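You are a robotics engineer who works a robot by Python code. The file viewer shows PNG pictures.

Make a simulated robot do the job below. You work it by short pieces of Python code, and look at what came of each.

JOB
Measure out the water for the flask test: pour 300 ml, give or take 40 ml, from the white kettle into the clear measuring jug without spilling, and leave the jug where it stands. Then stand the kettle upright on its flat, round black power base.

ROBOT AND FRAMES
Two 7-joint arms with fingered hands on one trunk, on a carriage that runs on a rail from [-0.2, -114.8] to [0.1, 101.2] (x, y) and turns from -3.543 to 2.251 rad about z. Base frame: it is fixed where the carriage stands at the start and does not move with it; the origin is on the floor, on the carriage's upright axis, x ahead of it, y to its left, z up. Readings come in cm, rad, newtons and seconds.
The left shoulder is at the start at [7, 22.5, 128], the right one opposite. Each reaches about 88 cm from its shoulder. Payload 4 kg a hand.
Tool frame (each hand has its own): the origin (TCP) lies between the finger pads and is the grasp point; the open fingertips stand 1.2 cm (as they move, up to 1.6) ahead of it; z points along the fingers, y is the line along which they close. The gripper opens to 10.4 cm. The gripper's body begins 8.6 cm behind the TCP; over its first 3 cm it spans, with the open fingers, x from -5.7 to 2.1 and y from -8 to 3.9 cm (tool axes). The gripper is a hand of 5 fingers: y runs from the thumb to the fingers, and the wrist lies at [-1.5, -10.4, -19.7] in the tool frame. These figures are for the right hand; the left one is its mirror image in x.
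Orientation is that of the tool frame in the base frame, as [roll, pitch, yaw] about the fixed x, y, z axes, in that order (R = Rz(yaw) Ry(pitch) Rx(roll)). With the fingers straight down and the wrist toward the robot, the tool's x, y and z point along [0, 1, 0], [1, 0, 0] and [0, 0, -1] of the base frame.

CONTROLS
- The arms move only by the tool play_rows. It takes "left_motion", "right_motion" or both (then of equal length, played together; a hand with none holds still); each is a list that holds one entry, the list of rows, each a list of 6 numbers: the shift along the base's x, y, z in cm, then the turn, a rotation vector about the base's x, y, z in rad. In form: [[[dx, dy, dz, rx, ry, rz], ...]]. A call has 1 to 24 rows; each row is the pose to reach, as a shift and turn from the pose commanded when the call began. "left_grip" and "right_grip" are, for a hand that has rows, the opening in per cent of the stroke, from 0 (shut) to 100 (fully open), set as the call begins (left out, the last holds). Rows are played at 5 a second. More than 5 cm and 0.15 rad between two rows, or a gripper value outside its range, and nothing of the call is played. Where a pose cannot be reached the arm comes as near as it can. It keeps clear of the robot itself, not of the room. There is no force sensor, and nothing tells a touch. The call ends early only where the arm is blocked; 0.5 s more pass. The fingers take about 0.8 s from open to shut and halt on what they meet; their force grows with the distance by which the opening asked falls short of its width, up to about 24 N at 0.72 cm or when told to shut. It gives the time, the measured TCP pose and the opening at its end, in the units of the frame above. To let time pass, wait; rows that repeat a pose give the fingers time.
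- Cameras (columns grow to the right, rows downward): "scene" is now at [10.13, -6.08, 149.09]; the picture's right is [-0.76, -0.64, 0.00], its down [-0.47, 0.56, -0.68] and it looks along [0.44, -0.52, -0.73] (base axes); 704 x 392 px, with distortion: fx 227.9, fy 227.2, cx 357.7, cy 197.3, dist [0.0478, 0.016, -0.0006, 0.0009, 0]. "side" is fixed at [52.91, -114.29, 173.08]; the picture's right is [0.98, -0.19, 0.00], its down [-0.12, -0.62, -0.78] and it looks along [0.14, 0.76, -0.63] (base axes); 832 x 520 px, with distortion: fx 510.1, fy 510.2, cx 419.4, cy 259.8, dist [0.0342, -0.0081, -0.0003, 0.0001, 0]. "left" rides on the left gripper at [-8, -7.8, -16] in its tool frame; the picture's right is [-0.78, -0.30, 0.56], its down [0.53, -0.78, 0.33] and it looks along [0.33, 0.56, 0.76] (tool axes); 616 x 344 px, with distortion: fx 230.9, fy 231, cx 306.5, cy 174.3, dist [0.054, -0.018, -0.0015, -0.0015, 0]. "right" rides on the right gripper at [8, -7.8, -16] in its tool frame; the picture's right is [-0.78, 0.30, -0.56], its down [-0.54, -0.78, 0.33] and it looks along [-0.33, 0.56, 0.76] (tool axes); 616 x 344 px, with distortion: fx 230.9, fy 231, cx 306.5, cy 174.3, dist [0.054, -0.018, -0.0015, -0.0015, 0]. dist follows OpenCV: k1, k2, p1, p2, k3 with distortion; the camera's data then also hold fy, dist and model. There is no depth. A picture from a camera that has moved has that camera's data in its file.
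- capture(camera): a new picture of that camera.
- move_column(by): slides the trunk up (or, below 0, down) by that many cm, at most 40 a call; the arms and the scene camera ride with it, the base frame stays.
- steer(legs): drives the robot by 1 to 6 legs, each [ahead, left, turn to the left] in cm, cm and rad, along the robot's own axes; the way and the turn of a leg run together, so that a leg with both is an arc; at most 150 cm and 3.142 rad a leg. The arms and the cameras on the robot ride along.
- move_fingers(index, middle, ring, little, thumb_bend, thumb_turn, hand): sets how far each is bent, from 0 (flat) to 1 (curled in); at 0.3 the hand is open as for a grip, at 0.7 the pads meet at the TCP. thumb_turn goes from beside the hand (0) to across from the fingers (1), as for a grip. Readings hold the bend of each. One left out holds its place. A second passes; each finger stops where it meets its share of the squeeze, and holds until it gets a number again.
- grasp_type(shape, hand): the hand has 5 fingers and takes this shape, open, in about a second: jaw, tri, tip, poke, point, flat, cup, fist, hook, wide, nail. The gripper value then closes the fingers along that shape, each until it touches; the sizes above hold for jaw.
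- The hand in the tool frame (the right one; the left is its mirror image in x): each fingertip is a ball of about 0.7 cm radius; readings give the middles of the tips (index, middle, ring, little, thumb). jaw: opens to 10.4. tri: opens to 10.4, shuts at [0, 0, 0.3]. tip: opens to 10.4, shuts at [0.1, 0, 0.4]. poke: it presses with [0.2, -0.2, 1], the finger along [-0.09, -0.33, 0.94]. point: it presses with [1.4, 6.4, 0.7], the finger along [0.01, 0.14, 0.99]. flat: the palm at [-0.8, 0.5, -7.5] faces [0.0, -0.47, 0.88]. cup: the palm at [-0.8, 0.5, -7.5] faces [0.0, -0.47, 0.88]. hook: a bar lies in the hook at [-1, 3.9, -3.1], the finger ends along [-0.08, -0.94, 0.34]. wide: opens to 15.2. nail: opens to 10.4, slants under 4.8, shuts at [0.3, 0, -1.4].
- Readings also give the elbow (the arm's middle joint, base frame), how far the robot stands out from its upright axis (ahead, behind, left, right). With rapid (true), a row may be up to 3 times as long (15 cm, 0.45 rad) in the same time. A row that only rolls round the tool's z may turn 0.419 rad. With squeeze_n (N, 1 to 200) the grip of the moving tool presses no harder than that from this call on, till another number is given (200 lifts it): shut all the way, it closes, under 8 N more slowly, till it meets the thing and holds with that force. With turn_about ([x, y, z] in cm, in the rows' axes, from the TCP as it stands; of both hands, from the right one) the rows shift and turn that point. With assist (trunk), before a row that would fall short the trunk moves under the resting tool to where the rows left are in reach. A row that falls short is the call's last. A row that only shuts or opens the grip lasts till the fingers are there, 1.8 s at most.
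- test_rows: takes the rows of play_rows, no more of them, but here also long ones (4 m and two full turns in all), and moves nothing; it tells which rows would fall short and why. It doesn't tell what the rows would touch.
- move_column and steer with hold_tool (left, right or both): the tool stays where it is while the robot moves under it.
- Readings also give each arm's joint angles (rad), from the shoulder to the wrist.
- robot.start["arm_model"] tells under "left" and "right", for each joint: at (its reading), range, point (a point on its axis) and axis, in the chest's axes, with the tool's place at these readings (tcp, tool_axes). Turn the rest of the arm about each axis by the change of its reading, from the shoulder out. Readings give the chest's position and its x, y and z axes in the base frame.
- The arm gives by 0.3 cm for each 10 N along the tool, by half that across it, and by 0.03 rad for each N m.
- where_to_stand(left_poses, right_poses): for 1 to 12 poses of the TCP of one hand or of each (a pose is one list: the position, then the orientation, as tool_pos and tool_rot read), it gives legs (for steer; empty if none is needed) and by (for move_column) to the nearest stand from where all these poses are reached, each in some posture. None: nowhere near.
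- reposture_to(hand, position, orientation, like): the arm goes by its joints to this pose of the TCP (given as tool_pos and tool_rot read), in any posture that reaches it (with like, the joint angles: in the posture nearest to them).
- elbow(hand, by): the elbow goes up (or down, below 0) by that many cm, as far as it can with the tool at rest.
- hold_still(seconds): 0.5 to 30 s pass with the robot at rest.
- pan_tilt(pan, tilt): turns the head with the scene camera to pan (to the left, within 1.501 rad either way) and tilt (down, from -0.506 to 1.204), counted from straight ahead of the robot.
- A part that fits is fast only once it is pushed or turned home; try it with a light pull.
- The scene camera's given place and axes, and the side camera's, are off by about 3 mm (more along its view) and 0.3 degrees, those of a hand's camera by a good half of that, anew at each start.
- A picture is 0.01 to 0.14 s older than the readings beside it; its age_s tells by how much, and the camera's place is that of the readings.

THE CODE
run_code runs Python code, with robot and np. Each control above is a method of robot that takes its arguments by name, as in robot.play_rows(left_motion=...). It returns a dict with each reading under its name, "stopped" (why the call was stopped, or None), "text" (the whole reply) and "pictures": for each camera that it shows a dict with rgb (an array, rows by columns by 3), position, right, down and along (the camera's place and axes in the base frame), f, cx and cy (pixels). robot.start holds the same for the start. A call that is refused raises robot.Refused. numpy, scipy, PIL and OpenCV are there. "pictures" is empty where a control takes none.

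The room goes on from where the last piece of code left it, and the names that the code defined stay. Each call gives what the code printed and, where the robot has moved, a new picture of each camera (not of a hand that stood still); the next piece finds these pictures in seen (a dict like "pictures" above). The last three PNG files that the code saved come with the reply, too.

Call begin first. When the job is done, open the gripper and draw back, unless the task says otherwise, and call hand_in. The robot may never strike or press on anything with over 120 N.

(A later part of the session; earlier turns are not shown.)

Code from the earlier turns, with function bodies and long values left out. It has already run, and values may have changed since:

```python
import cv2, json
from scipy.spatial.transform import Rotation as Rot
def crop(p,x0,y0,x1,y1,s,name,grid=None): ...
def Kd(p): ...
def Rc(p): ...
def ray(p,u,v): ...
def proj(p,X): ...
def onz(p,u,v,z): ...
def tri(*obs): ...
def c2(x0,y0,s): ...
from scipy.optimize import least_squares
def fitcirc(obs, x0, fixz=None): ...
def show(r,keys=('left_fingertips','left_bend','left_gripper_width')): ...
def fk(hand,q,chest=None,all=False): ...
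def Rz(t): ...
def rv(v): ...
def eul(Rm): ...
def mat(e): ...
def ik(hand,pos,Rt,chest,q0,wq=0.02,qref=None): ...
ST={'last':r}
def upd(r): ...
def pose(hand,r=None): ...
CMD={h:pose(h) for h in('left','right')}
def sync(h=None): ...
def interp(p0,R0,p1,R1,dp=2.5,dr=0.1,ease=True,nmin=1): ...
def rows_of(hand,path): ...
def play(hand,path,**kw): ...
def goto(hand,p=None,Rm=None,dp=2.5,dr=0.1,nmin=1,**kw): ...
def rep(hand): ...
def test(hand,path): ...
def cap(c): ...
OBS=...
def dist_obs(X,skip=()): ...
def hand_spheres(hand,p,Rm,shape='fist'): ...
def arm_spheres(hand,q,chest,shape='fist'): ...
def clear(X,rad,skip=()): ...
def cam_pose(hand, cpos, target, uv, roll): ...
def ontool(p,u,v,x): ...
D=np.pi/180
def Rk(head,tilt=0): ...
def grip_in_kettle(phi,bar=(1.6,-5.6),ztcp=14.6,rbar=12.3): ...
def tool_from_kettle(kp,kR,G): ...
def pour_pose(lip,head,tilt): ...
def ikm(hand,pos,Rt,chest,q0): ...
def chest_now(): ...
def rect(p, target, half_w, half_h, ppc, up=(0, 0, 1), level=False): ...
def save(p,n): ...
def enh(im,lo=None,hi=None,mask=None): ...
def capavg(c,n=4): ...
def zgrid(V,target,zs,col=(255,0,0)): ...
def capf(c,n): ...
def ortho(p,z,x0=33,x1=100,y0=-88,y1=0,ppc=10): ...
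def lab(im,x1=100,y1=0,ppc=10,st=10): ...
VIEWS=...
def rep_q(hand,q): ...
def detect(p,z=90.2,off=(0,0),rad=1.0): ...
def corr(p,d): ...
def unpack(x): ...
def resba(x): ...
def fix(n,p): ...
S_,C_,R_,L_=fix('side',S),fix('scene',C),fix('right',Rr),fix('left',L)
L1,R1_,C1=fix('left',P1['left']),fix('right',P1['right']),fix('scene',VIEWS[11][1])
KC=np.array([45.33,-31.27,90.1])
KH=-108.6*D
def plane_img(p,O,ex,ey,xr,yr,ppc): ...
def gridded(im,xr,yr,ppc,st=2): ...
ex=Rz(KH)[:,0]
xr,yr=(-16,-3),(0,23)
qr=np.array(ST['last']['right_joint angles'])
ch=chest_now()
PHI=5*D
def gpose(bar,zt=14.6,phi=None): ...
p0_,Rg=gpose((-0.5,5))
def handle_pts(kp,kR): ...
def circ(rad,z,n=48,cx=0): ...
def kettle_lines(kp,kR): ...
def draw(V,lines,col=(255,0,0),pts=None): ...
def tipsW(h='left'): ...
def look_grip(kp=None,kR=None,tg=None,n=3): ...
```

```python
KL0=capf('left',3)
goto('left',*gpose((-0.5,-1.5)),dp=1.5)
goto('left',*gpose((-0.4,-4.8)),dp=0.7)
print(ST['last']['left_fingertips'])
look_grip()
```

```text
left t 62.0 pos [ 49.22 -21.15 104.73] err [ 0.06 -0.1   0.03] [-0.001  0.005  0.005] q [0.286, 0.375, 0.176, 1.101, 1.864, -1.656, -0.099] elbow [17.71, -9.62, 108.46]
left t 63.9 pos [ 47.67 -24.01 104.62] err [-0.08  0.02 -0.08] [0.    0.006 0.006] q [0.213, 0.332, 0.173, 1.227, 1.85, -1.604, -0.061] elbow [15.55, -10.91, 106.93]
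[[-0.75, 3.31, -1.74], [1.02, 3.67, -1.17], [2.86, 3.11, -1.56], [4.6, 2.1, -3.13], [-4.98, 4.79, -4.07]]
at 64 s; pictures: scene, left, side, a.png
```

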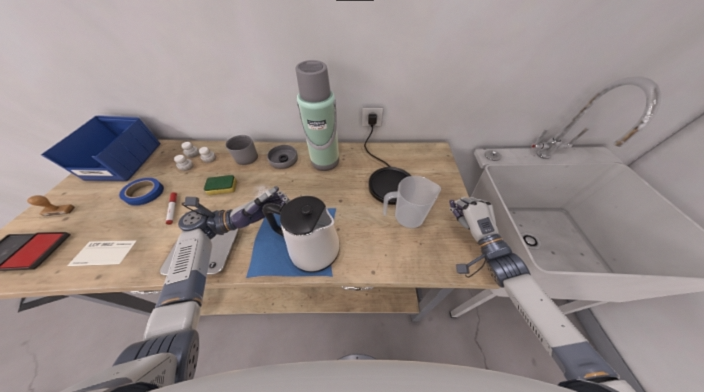

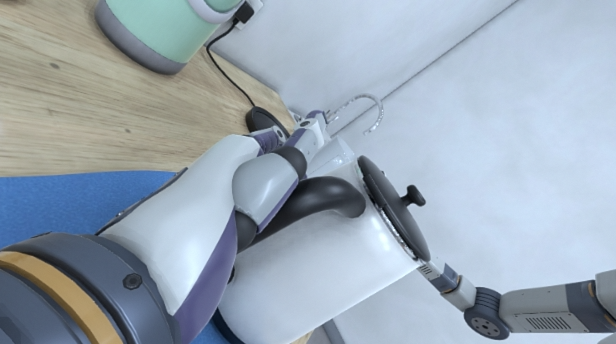

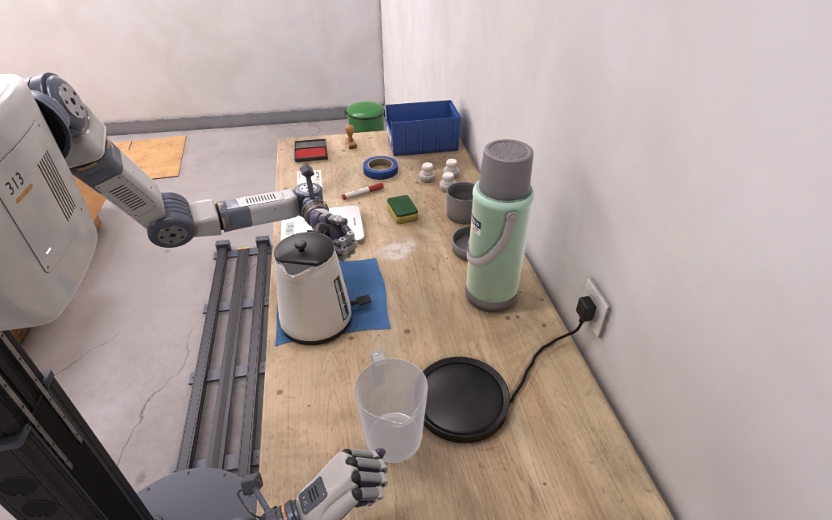

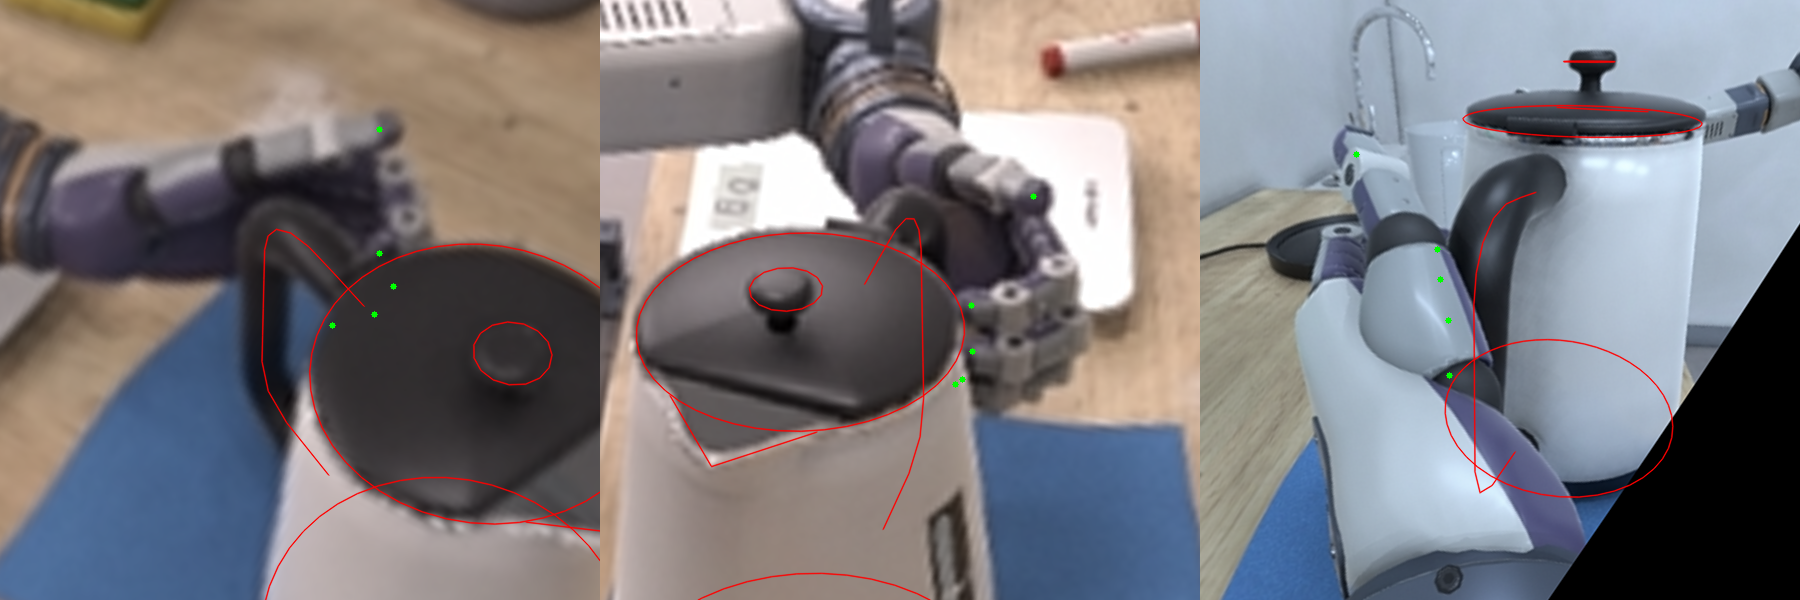

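```python
goto('left',*gpose((1.4,-5.0)),dp=0.5)
r=goto('left',nmin=3,left_grip=65); show(r)
r=goto('left',*gpose((1.5,-5.5)),dp=0.3); show(r)
look_grip()
```

```text
left t 65.3 pos [ 45.97 -23.44 104.75] err [-0.05  0.05  0.05] [-0.001  0.005  0.005] q [0.157, 0.34, 0.195, 1.286, 1.866, -1.611, -0.051] elbow [13.67, -10.47, 106.84]
left t 66.5 pos [ 45.96 -23.73 104.63] err [-0.06 -0.24 -0.07] [-0.005  0.005  0.001] q [0.159, 0.337, 0.194, 1.283, 1.868, -1.614, -0.051] elbow [13.74, -10.79, 106.56]
{'left_fingertips': [[-0.67, 1.37, -2.85], [1.02, 1.67, -2.46], [2.76, 1.22, -2.87], [4.47, 0.9, -3.89], [-4.32, 5.19, -4.3]], 'left_bend': [0.78, 0.75, 0.76, 0.77, 0.79, 0.13], 'left_gripper_width': 2.5} None
left t 67.6 pos [ 45.92 -23.9  104.65] err [ 0.2   0.01 -0.05] [-0.001  0.002  0.003] q [0.147, 0.333, 0.194, 1.304, 1.864, -1.604, -0.045] elbow [13.44, -10.69, 106.82]
{'left_fingertips': [[-0.67, 1.37, -2.85], [1.02, 1.67, -2.46], [2.76, 1.22, -2.87], [4.55, 0.73, -3.83], [-4.84, 4.86, -4.16]], 'left_bend': [0.78, 0.76, 0.76, 0.77, 0.76, 0.13], 'left_gripper_width': 2.48} None
at 68 s; pictures: scene, left, side, a.png
```

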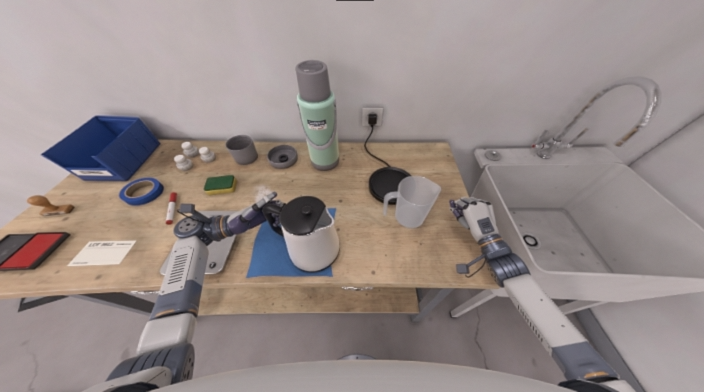

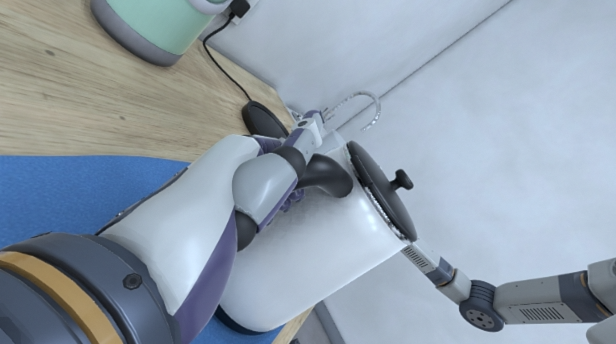

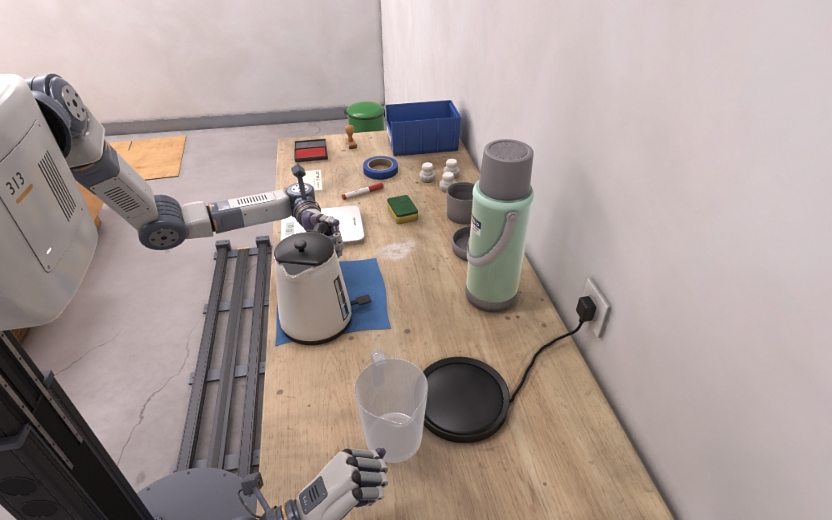

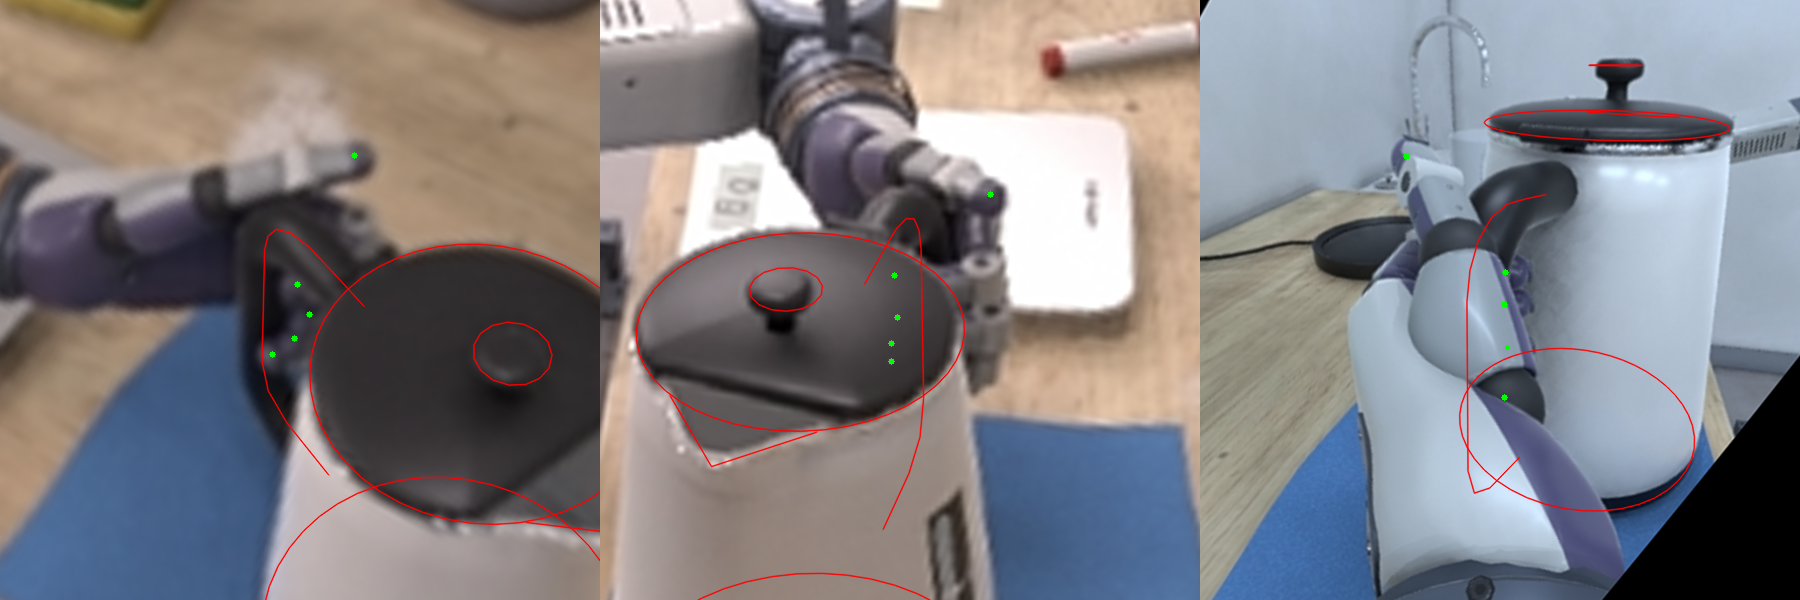

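```python
r=goto('left',*gpose((1.5,-5.4),15.0),dp=0.3); show(r)
r=goto('left',nmin=6,left_grip=0); show(r)
look_grip()
```

```text
left t 68.5 pos [ 45.7  -23.97 105.2 ] err [-0.06 -0.15  0.1 ] [-0.003  0.004 -0.   ] q [0.148, 0.335, 0.195, 1.312, 1.868, -1.606, -0.033] elbow [13.33, -10.44, 107.0]
{'left_fingertips': [[-0.67, 1.37, -2.85], [1.02, 1.67, -2.46], [2.76, 1.22, -2.87], [4.55, 0.73, -3.83], [-4.84, 4.86, -4.16]], 'left_bend': [0.78, 0.76, 0.76, 0.77, 0.74, 0.13], 'left_gripper_width': 2.48} None
left t 70.6 pos [ 45.7  -24.1  105.03] err [-0.06 -0.28 -0.07] [ 0.002 -0.006 -0.006] q [0.15, 0.335, 0.192, 1.312, 1.864, -1.609, -0.042] elbow [13.4, -10.6, 106.73]
{'left_fingertips': [[-0.73, 0.48, -3.78], [0.98, 0.46, -3.98], [2.7, 0.18, -4.2], [4.49, 0.64, -4.09], [-3.91, 5.22, -4.35]], 'left_bend': [0.85, 0.87, 0.86, 0.79, 0.82, 0.13], 'left_gripper_width': 1.5} None
at 71 s; pictures: scene, left, side, a.png
```

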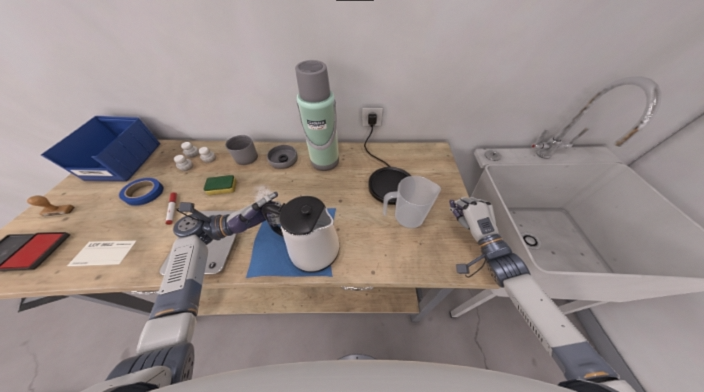

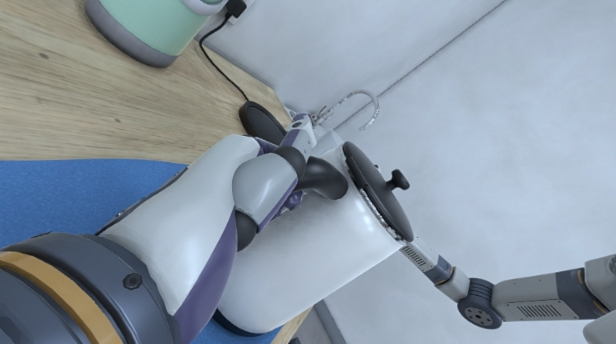

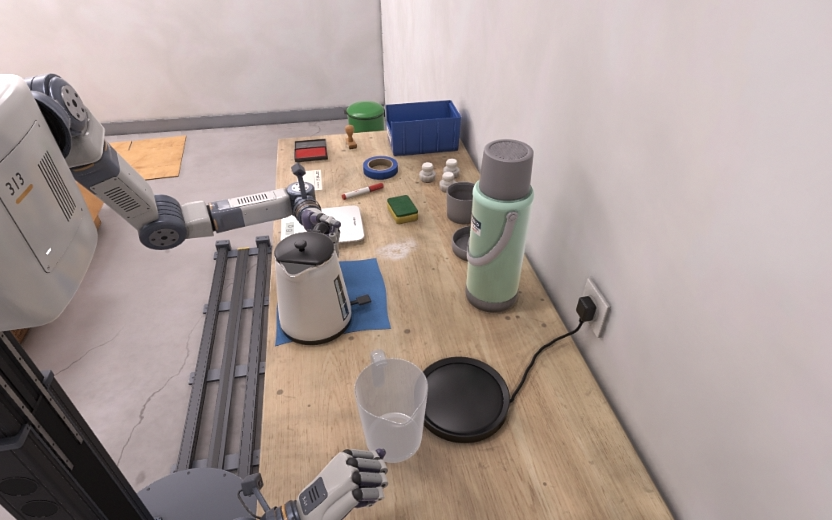

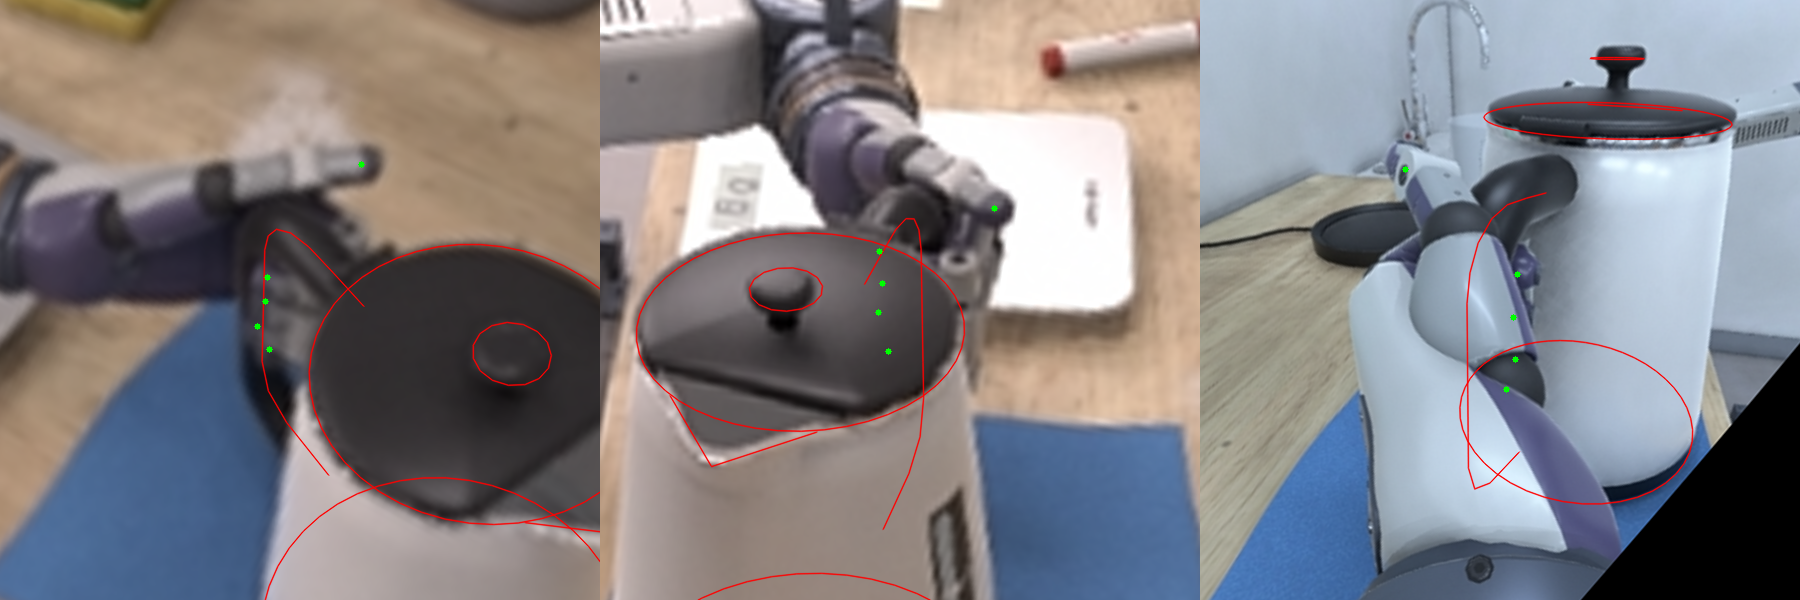

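```python
pG,RG=CMD['left']; KL1=capf('left',3)
G0=(Rk(KH).T@(pose('left')[0]-KC),Rk(KH).T@pose('left')[1])
def kettle_from_tool(Gk,pr=None):
    p,Rm=pose('left') if pr is None else pr
    kR=Rm@Gk[1].T; return p-kR@Gk[0],kR
r=goto('left',pG+[0,0,2],dp=0.3); show(r)
r=upd(robot.hold_still(seconds=1)); show(r); rep('left')
look_grip(*kettle_from_tool(G0),tg=KC+[0,2,12])
```

```text
left t 73.1 pos [ 45.86 -23.79 107.  ] err [ 0.1   0.03 -0.1 ] [-0.    -0.003  0.003] q [0.141, 0.344, 0.204, 1.379, 1.874, -1.595, 0.019] elbow [13.05, -10.43, 106.61]
{'left_fingertips': [[-0.66, -0.28, -4.42], [0.99, -0.33, -4.99], [2.66, -0.59, -5.36], [4.55, 0.24, -4.72], [-3.79, 5.35, -4.23]], 'left_bend': [0.91, 0.94, 0.94, 0.83, 0.81, 0.13], 'left_gripper_width': 0.7} None
{'left_fingertips': [[-0.76, -0.31, -4.62], [0.99, -0.32, -5.17], [2.69, -0.82, -5.65], [4.44, 0.1, -4.88], [-3.79, 5.35, -4.23]], 'left_bend': [0.92, 0.95, 0.96, 0.85, 0.81, 0.13], 'left_gripper_width': 0.57} None
left t 74.1 pos [ 45.89 -23.82 107.03] err [ 0.13 -0.   -0.07] [0.    0.001 0.005] q [0.14, 0.342, 0.206, 1.381, 1.874, -1.593, 0.024] elbow [13.05, -10.43, 106.61]
at 74 s; pictures: scene, left, side, a.png
```

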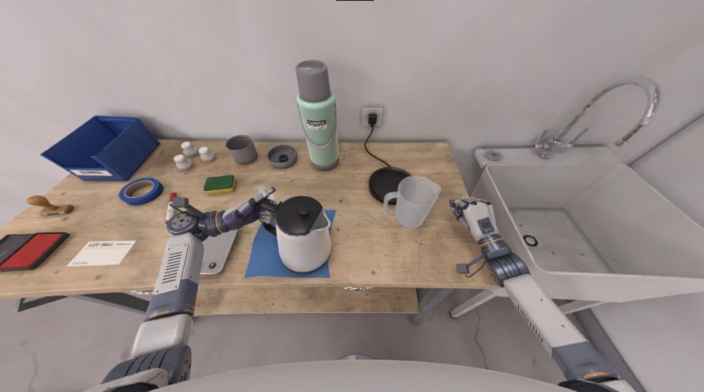

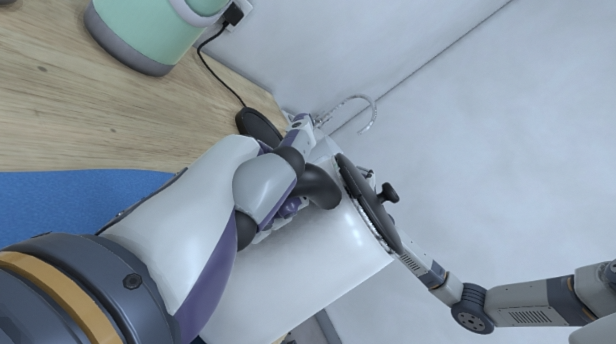

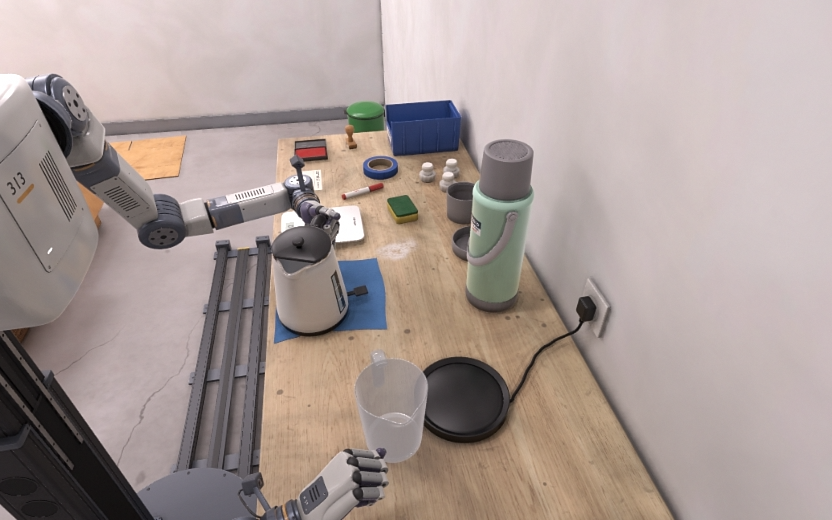

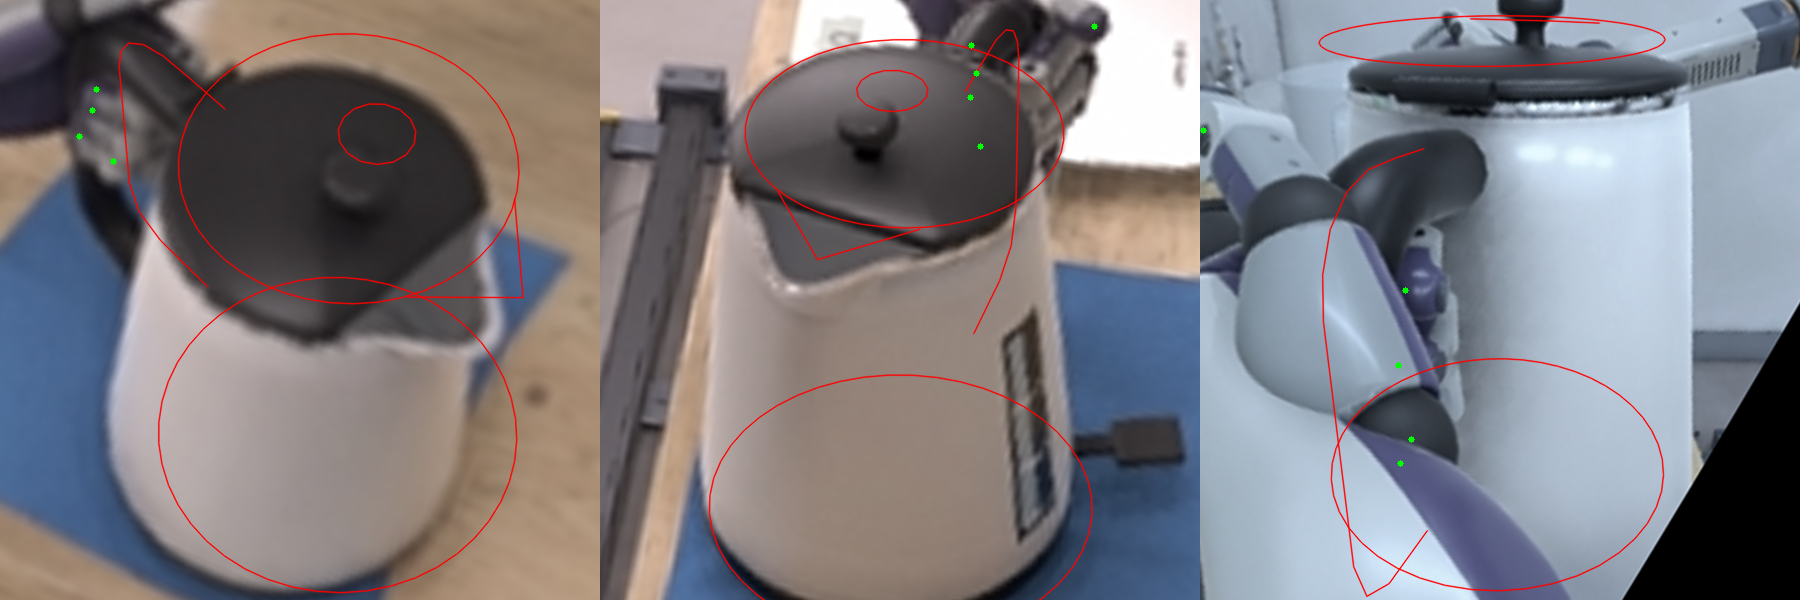

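```python
Ssd=fix('side',VIEWS[0][1]); KL0_=fix('left',KL0)
RK0=Rk(KH); exk,eyk=RK0[:,0],RK0[:,1]
# top views on the plane of the lid edge and of the lever
xr,yr=(-8,10),(-8,8)
row1=np.hstack([gridded(plane_img(p,KC+[0,0,19.5],exk,eyk,xr,yr,33),xr,yr,33) for p in (Ssd,L1,R_)])
xr,yr=(-10,2),(3,15)
row2=np.hstack([gridded(plane_img(p,KC+[0,0,2.6],exk,eyk,xr,yr,49.5),xr,yr,49.5) for p in (Ssd,L1,L_)])
w=min(row1.shape[1],row2.shape[1]); save(np.vstack([row1[:,:w],row2[:,:w]]),'a.png')
d_=KC-KL0_['position']; d_[2]=0; d_/=np.linalg.norm(d_); e_=np.cross(d_,[0,0,1])
xr,yr=(-10,10),(-3,25); save(gridded(plane_img(KL0_,KC,e_,[0,0,1],xr,yr,40),xr,yr,40),'b.png'); print(KL0_['position'])
```

```text
[ 51.13384378   2.785571   112.83012976]
at 74 s; pictures: a.png, b.png
```

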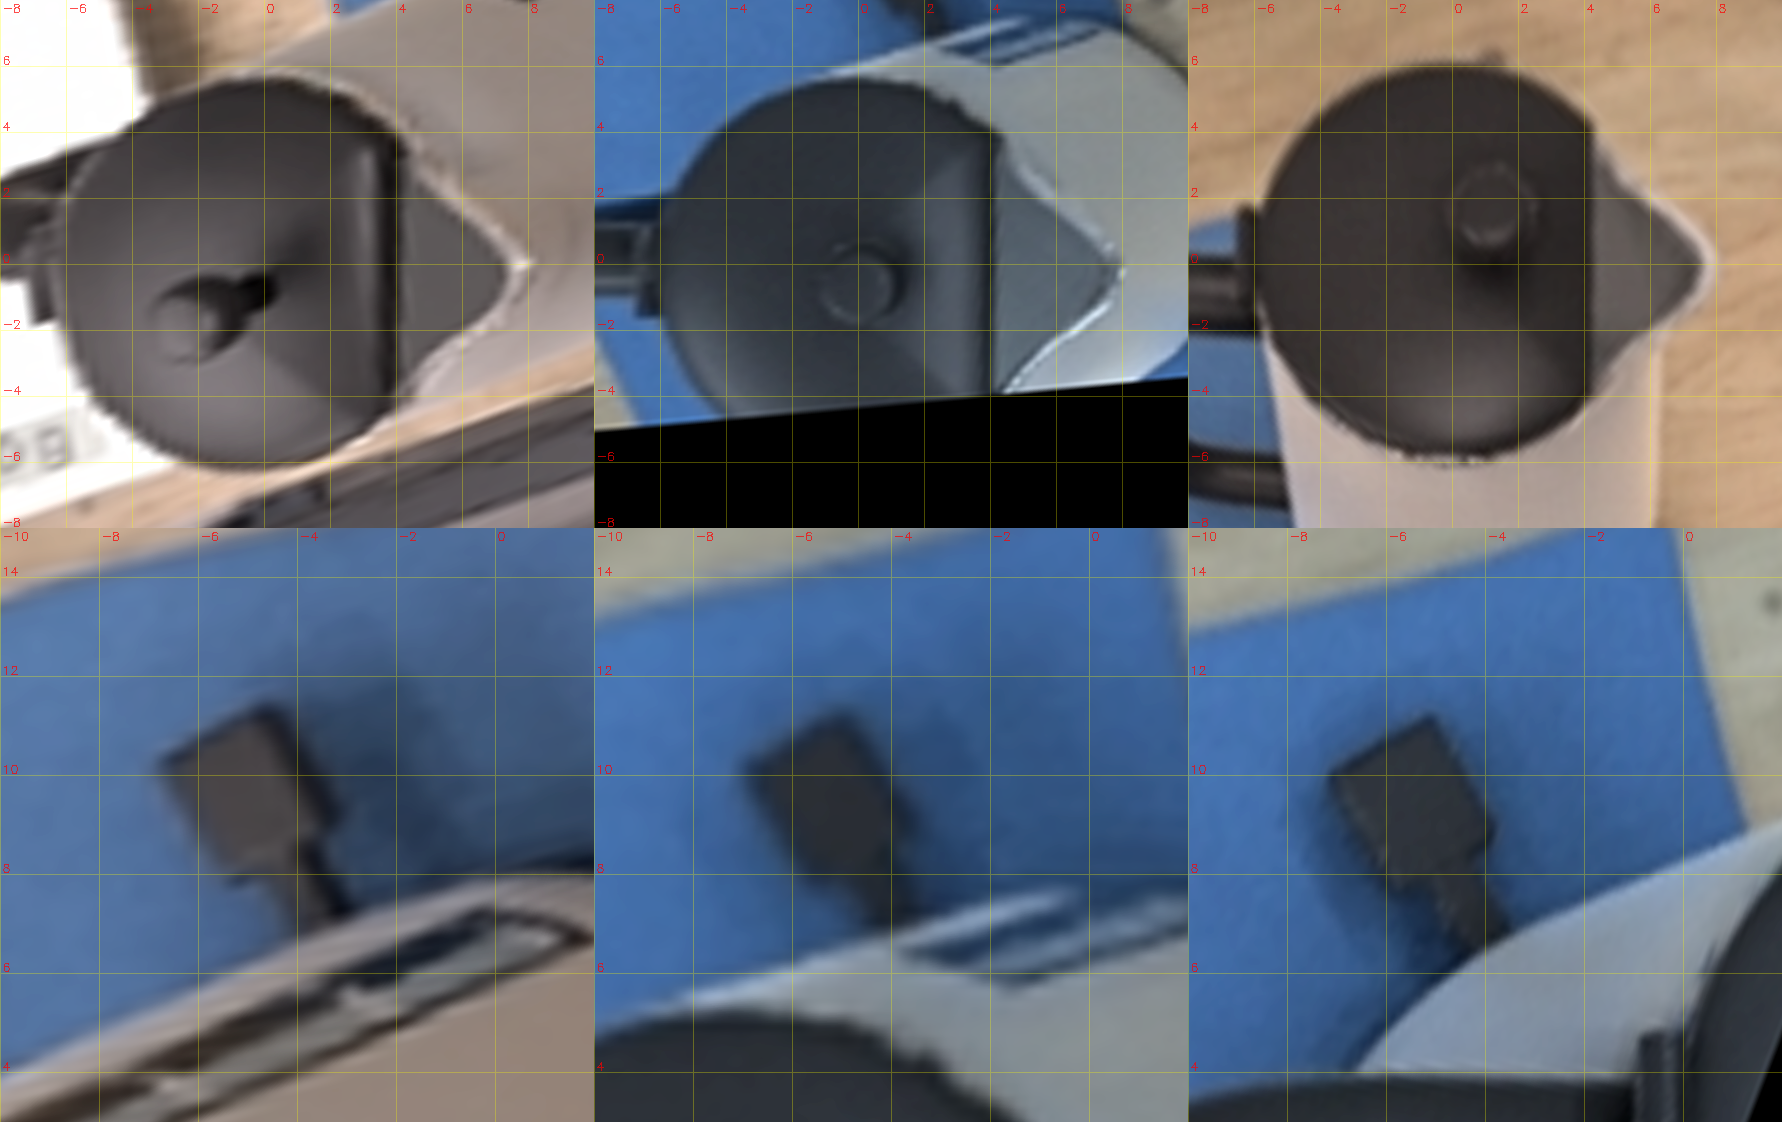

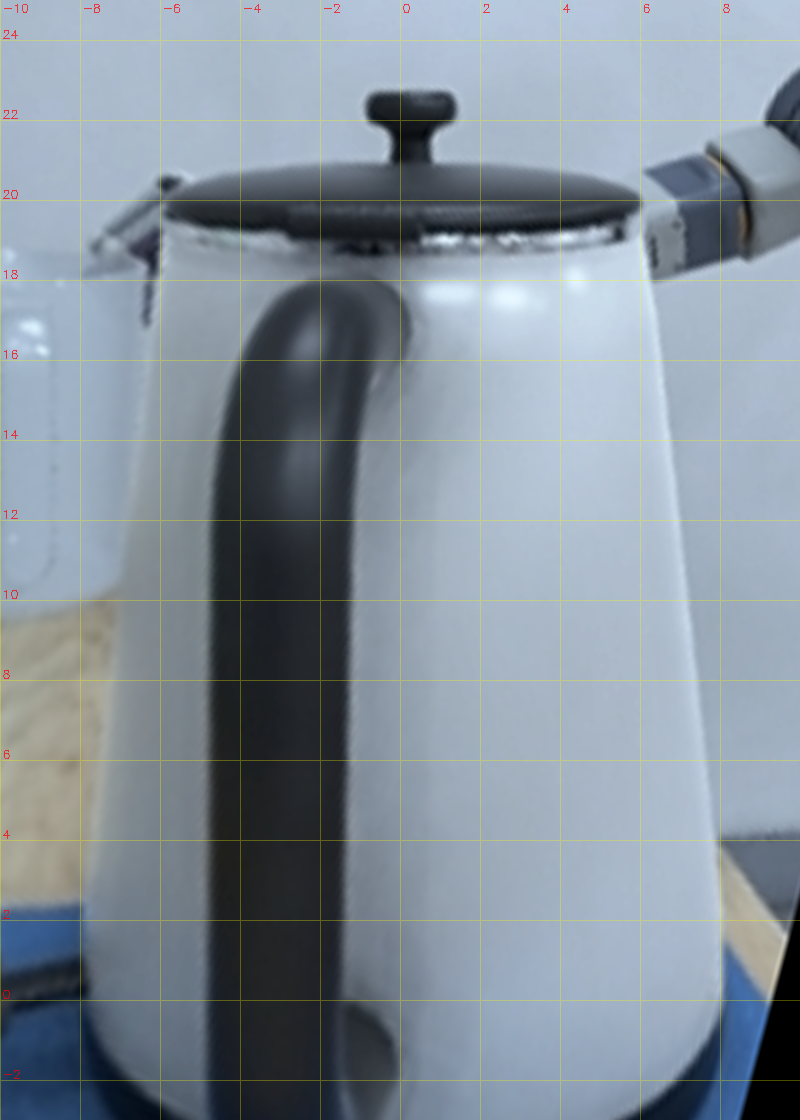

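```python
from scipy.ndimage import map_coordinates
SH=dict(r0=8.2,sl=0.121,rb=7.8,zb=1.6,rl=5.93,zl=19.7,xc=4.15)
def poly(pts,n):
    pts=np.array(pts,float); out=[];tg=[]
    for p_,q_ in zip(pts[:-1],pts[1:]):
        for s in (np.arange(n)+.5)/n: out.append(p_+(q_-p_)*s); tg.append((q_-p_)/np.linalg.norm(q_-p_))
    return np.array(out),np.array(tg)
def occluded(X,o):
    s=np.linspace(0.8,25,40); d=o-X; d/=np.linalg.norm(d,axis=1)[:,None]
    Q=X[:,None]+s[None,:,None]*d[:,None]; rr=np.hypot(Q[...,0],Q[...,1])
    return ((rr<np.minimum(8.2-0.121*Q[...,2],7.9)-0.25)&(Q[...,2]>0.2)&(Q[...,2]<19.4)).any(1)
def model_pts(o,sh=SH):
    # o: camera place in the kettle frame; gives points, tangents
    Ps,Ts,Gs=[],[],[]
    def add(P,T,g): Ps.append(P);Ts.append(T);Gs.extend([g]*len(P))
    Dh=np.hypot(o[0],o[1]); az=np.arctan2(o[1],o[0]); cs=(sh['r0']-sh['sl']*o[2])/Dh
    if abs(cs)<0.95:
        for sg in(1,-1):
            t=az+sg*np.arccos(cs); z=np.arange(3.5,18.1,1.0); 
            if np.cos(t)>0.7: z=z[z<14.5]
            rr=sh['r0']-sh['sl']*z; T=np.array([-sh['sl']*np.cos(t),-sh['sl']*np.sin(t),1])
            add(np.c_[rr*np.cos(t),rr*np.sin(t),z],np.tile(T,(len(z),1)),'body')
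    th=np.arange(0,2*np.pi,np.pi/24); cT=np.c_[-np.sin(th),np.cos(th),0*th]; u=np.c_[np.cos(th),np.sin(th),0*th]
    P=u*sh['rb']+[0,0,sh['zb']]; v=o-P; v/=np.linalg.norm(v,axis=1)[:,None]; k=(v*u).sum(1)>0.25; add(P[k],cT[k],'band')
    P=u*sh['rl']+[0,0,sh['zl']]; v=o-P; v/=np.linalg.norm(v,axis=1)[:,None]; k=(P[:,0]<3.6)&(P[:,0]>-5.6)&((v[:,2]>0.4)|((v*u).sum(1)>0.3)); add(P[k],cT[k],'lid')
    el=(o[2]-19.5)/np.linalg.norm(o-[4,0,19.5])
    if el>0.3:
        add(*poly([(sh['xc'],-3,19.5),(sh['xc'],3,19.5)],6),'chord')
        add(*poly([(5.0,2.55,19.45),(7.3,0.6,19.35)],3),'spout'); add(*poly([(5.0,-2.55,19.45),(7.3,-0.6,19.35)],3),'spout')
    if el<0.25 and el>-0.3:
        vv=np.array([-o[1],o[0]-1.2,0]); vv/=np.linalg.norm(vv)
        add(np.array([[1.2,0,22.3]]*2)+np.outer([1.13,-1.13],vv),np.array([[0,0,1.]]*2),'knob'); add(np.array([[1.2,0,22.7]]*3)+np.outer([.5,0,-.5],vv),np.array([vv]*3),'knob')
        add(np.array([[1.2,0,21.3]]*2)+np.outer([.5,-.5],vv),np.array([[0,0,1.]]*2),'knob')
    P,T=poly([(-5.8,7.75,2.5),(-7.1,10.1,2.5),(-5.0,11.35,2.5),(-3.7,9.0,2.5)],3); k=~occluded(P,o); add(P[k],T[k],'lever')
    return np.vstack(Ps),np.vstack(Ts),np.array(Gs)
def hand_mask(p,X):
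    # points hidden by the left hand or forearm (spheres)
    q=np.array(ST['last']['left_joint angles']); Cc,rad=arm_spheres('left',q,chest_now()); o=np.array(p['position'])
    d=X-o; Ld=np.linalg.norm(d,axis=1); d/=Ld[:,None]; t=(Cc-o)@d.T; dist=np.sqrt(np.maximum(((Cc-o)**2).sum(1)[:,None]-t*t,0))
    near=np.linalg.norm(Cc-o,axis=1)>6
    return ((dist<rad[:,None])&(t>0)&(t<Ld[None])&near[:,None]).any(0)
def fit_kettle(pics,kp,kR,wins=(1.2,0.8,0.5,0.35,0.3),mask=True,verbose=True,skip=()):
    imgs=[cv2.GaussianBlur(p['rgb'].astype('f4'),(0,0),0.6) for p in pics]
    for win in wins:
        obs=[]
        for p,im in zip(pics,imgs):
            o=kR.T@(np.array(p['position'])-kp); P,T,Gs=model_pts(o); X=kp+P@kR.T
            dep=(X-p['position'])@np.array(p['along']); ok=(dep>3)&~np.isin(Gs,skip)
            if mask: ok&=~hand_mask(p,X)
            if ok.sum()==0: continue
            P,T,Gs,X,dep=P[ok],T[ok],Gs[ok],X[ok],dep[ok]
            uv=proj(p,X); t=proj(p,X+0.1*T@kR.T)-uv; t/=np.linalg.norm(t,axis=1)[:,None]; n=np.c_[-t[:,1],t[:,0]]
            ok=(uv[:,0]>6)&(uv[:,1]>6)&(uv[:,0]<im.shape[1]-6)&(uv[:,1]<im.shape[0]-6)
            sc=p['f']/dep; W=np.maximum(win*sc,1.6); s=np.linspace(-1,1,41)
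            pos=uv[:,None]+(W[:,None]*s)[...,None]*n[:,None]
            def samp(Q): return np.stack([map_coordinates(im[...,k],[Q[...,1],Q[...,0]],order=1,mode='nearest') for k in range(3)],-1)
            gr=sum(samp(pos+0.5*n[:,None]+e*t[:,None])-samp(pos-0.5*n[:,None]+e*t[:,None]) for e in(-1,0,1))/3
            mg=np.linalg.norm(gr,axis=2); i=np.argmax(mg*(1-0.3*s**2),1); i2=np.clip(i,1,39); ar=np.arange(len(i))
            ok&=(mg[ar,i]>5)&(i>0)&(i<40); tgt=pos[ar,i]
            obs.append((p,P[ok],n[ok],tgt[ok],sc[ok],Gs[ok]))
        c0=np.array([0,0,10.])
        def mk(x): R2=kR@rv(x[3:]); return kp+kR@c0+x[:3]-R2@c0,R2
        def res(x):
            p2,R2=mk(x); return np.concatenate([((proj(p,p2+P@R2.T)-tg)*n).sum(1)/sc for p,P,n,tg,sc,_ in obs if len(P)]+[x[:3]*0.02,x[3:]*0.3])
        s_=least_squares(res,np.zeros(6),loss='cauchy',f_scale=max(0.1,win/5)); kp,kR=mk(s_.x)
    if verbose:
        e=s_.fun[:-6]; print('kettle',kp.round(2),'head,tilt,roll',(Rot.from_matrix(kR).as_euler('ZYX')/D).round(1),'n',len(e),'med',np.median(np.abs(e)).round(3),'inl',(np.abs(e)<0.15).mean().round(2))
    return kp,kR,obs
def show_fit(pics,kp,kR,name='a.png',extra=(),tg=None,hw=16,ppc=18):
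    ims=[]
    for p in pics:
        V=rect(p,kp+kR@[-2,0,12] if tg is None else tg,hw,hw,ppc); P,T,Gs=model_pts(kR.T@(np.array(p['position'])-kp))
        im=draw(V,[handle_pts(kp,kR)]+list(extra))
        for u,v in proj(V,kp+P@kR.T): cv2.circle(im,(int(round(u)),int(round(v))),2,(255,0,0),-1)
        ims.append(im)
    save(np.hstack(ims),name)
pics0=[Ssd,C1,KL0_,L1,R_]
kp,kR,ob=fit_kettle(pics0,KC,RK0,wins=(0.5,0.35,0.3),mask=False); show_fit(pics0[:3],kp,kR,'a.png')
for p,P,n,tg,sc,Gs in ob:
    e=((proj(p,kp+P@kR.T)-tg)*n).sum(1)/sc; print({g:(round(float(np.median(e[Gs==g])),2),int((Gs==g).sum())) for g in set(Gs)})
def grab(cs=('side','scene','left'),n=3): return [fix(c_,capf(c_,n)) for c_ in cs]
pics=grab()
kp1,kR1,_=fit_kettle(pics,KC+[-0.7,1.7,0.8],Rk(KH-3*D,4*D),wins=(1.5,1.2,0.8,0.5,0.35,0.3)); show_fit(pics,kp1,kR1,'b.png')
```

```text
kettle [ 45.19 -31.32  90.21] head,tilt,roll [-1.091e+02 -1.000e-01  1.000e-01] n 360 med 0.054 inl 0.92
{np.str_('lever'): (-0.05, 9), np.str_('chord'): (-0.03, 6), np.str_('lid'): (-0.05, 27), np.str_('body'): (-0.02, 29), np.str_('band'): (-0.07, 17), np.str_('spout'): (-0.05, 6)}
{np.str_('chord'): (0.03, 6), np.str_('lid'): (0.02, 28), np.str_('body'): (0.03, 26), np.str_('band'): (-0.05, 12), np.str_('spout'): (0.01, 6)}
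{np.str_('lever'): (-0.05, 4), np.str_('knob'): (0.06, 7), np.str_('lid'): (-0.08, 12), np.str_('body'): (0.0, 30), np.str_('band'): (0.03, 13)}
{np.str_('lever'): (0.09, 9), np.str_('chord'): (0.03, 6), np.str_('lid'): (0.05, 17), np.str_('body'): (0.02, 15), np.str_('spout'): (-0.1, 6)}
{np.str_('chord'): (-0.04, 6), np.str_('lid'): (-0.03, 28), np.str_('body'): (0.06, 26), np.str_('band'): (-0.05, 3), np.str_('spout'): (0.03, 6)}
kettle [ 44.7 -28.6  90.8] head,tilt,roll [-110.7    5.1   -2. ] n 203 med 0.051 inl 0.88
at 74 s; pictures: a.png, b.png
```

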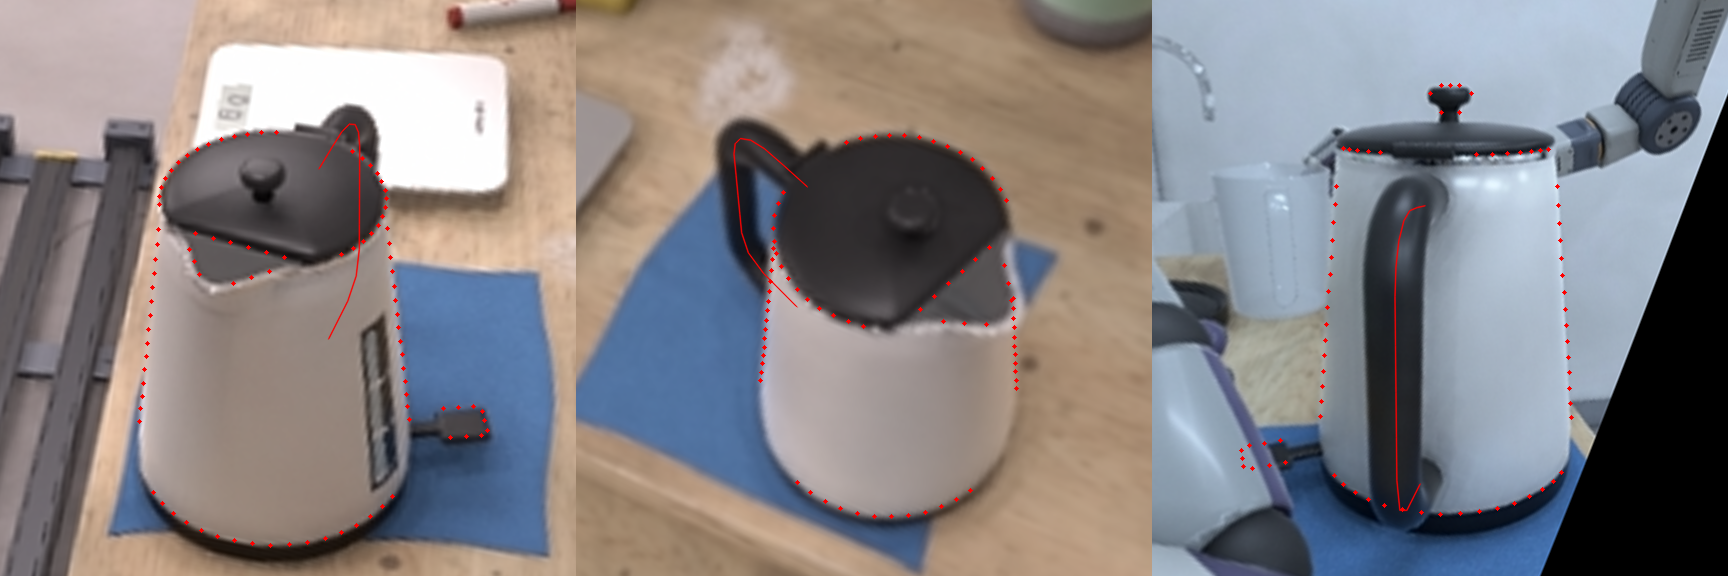

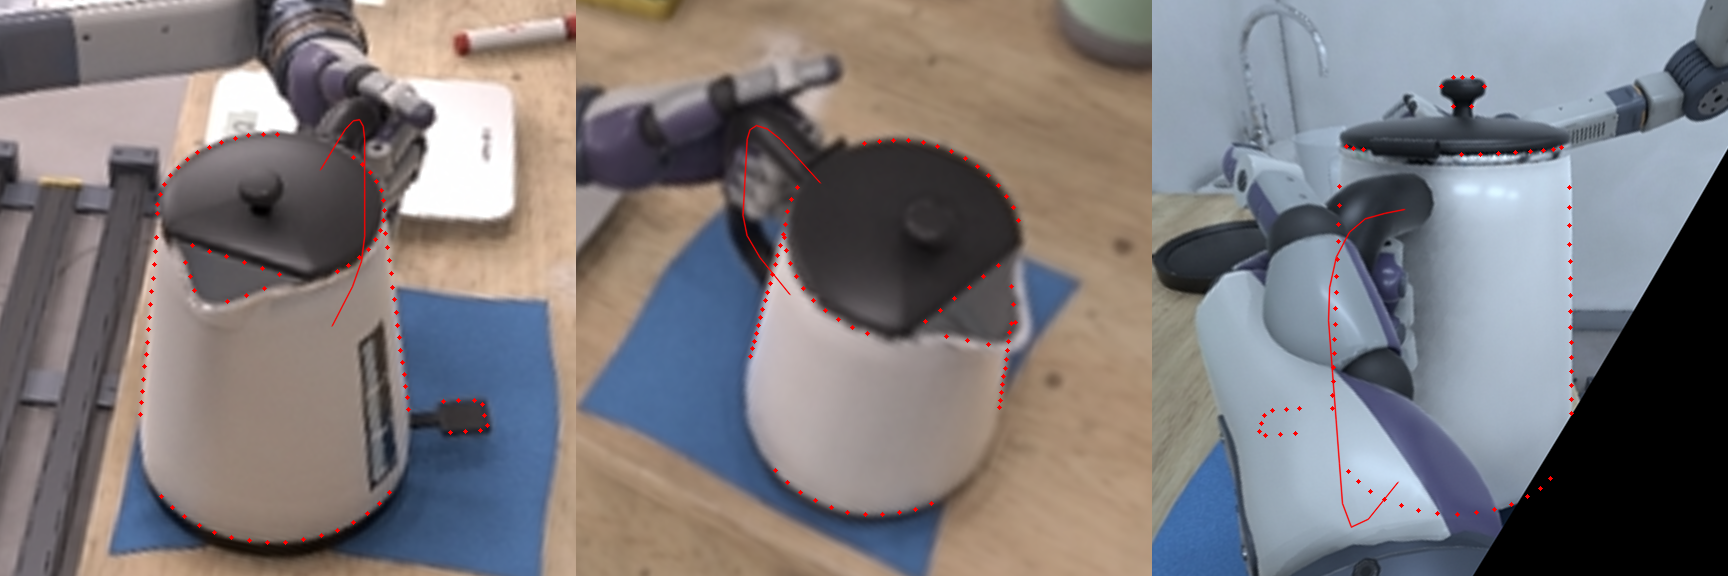

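```python
def rel(kp,kR):
    p,Rm=pose('left'); Gk=(kR.T@(p-kp),kR.T@Rm); hp=(handle_pts(kp,kR)-p)@Rm
    print(' handle in tool',hp[[2,4,6,8,9]].round(2).tolist(),' lowest foot',round(float((kp+circ(7.6,0)@kR.T)[:,2].min()),2)); return Gk
G1=rel(kp1,kR1)
def rot_about(pR,pt,w): Q=rv(w); return pt+Q@(pR[0]-pt),Q@pR[1]
piv=kp1+kR1@[-12.4,0,12]; axy=Rk(-110.7*D)[:,1]
r=goto('left',*rot_about(CMD['left'],piv,-axy*5*D),dr=0.015); show(r)
r=upd(robot.hold_still(seconds=1)); show(r); rep('left')
pics=grab(); kp2,kR2,_=fit_kettle(pics,kp1,kR1,wins=(1.5,1.2,0.8,0.5,0.35,0.3)); show_fit(pics,kp2,kR2,'b.png'); G2=rel(kp2,kR2)
```

```text
handle in tool [[-2.33, 1.05, -3.04], [-1.71, 0.93, -5.1], [0.21, 0.82, -6.07], [4.17, 0.66, -6.62], [6.15, 0.58, -6.89]]  lowest foot 90.08
left t 76.4 pos [ 46.   -23.47 107.45] err [ 0.13  0.06 -0.2 ] [ 0.019 -0.013 -0.   ] q [0.152, 0.332, 0.215, 1.34, 1.915, -1.616, 0.031] elbow [13.61, -10.76, 106.88]
{'left_fingertips': [[-0.71, -0.59, -4.79], [1.0, -0.68, -5.4], [2.73, -1.19, -6.22], [4.41, -0.13, -5.35], [-3.79, 5.35, -4.23]], 'left_bend': [0.94, 0.97, 1.0, 0.88, 0.81, 0.13], 'left_gripper_width': 0.36} None
{'left_fingertips': [[-0.71, -0.67, -4.89], [1.01, -0.77, -5.48], [2.62, -1.11, -6.32], [4.43, -0.12, -5.43], [-3.79, 5.35, -4.23]], 'left_bend': [0.94, 0.99, 1.0, 0.89, 0.81, 0.13], 'left_gripper_width': 0.31} None
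left t 77.4 pos [ 46.02 -23.49 107.58] err [ 0.15  0.04 -0.07] [ 0.015 -0.006  0.001] q [0.15, 0.332, 0.215, 1.342, 1.916, -1.616, 0.037] elbow [13.65, -10.68, 106.66]
kettle [ 44.5  -27.48  91.42] head,tilt,roll [-127.1    5.4    0.7] n 131 med 0.092 inl 0.66
 handle in tool [[-2.68, 1.81, -3.17], [-2.22, 2.31, -5.21], [-0.37, 2.55, -6.3], [3.54, 2.72, -7.12], [5.5, 2.81, -7.54]]  lowest foot 90.69
at 77 s; pictures: scene, left, side, b.png
```

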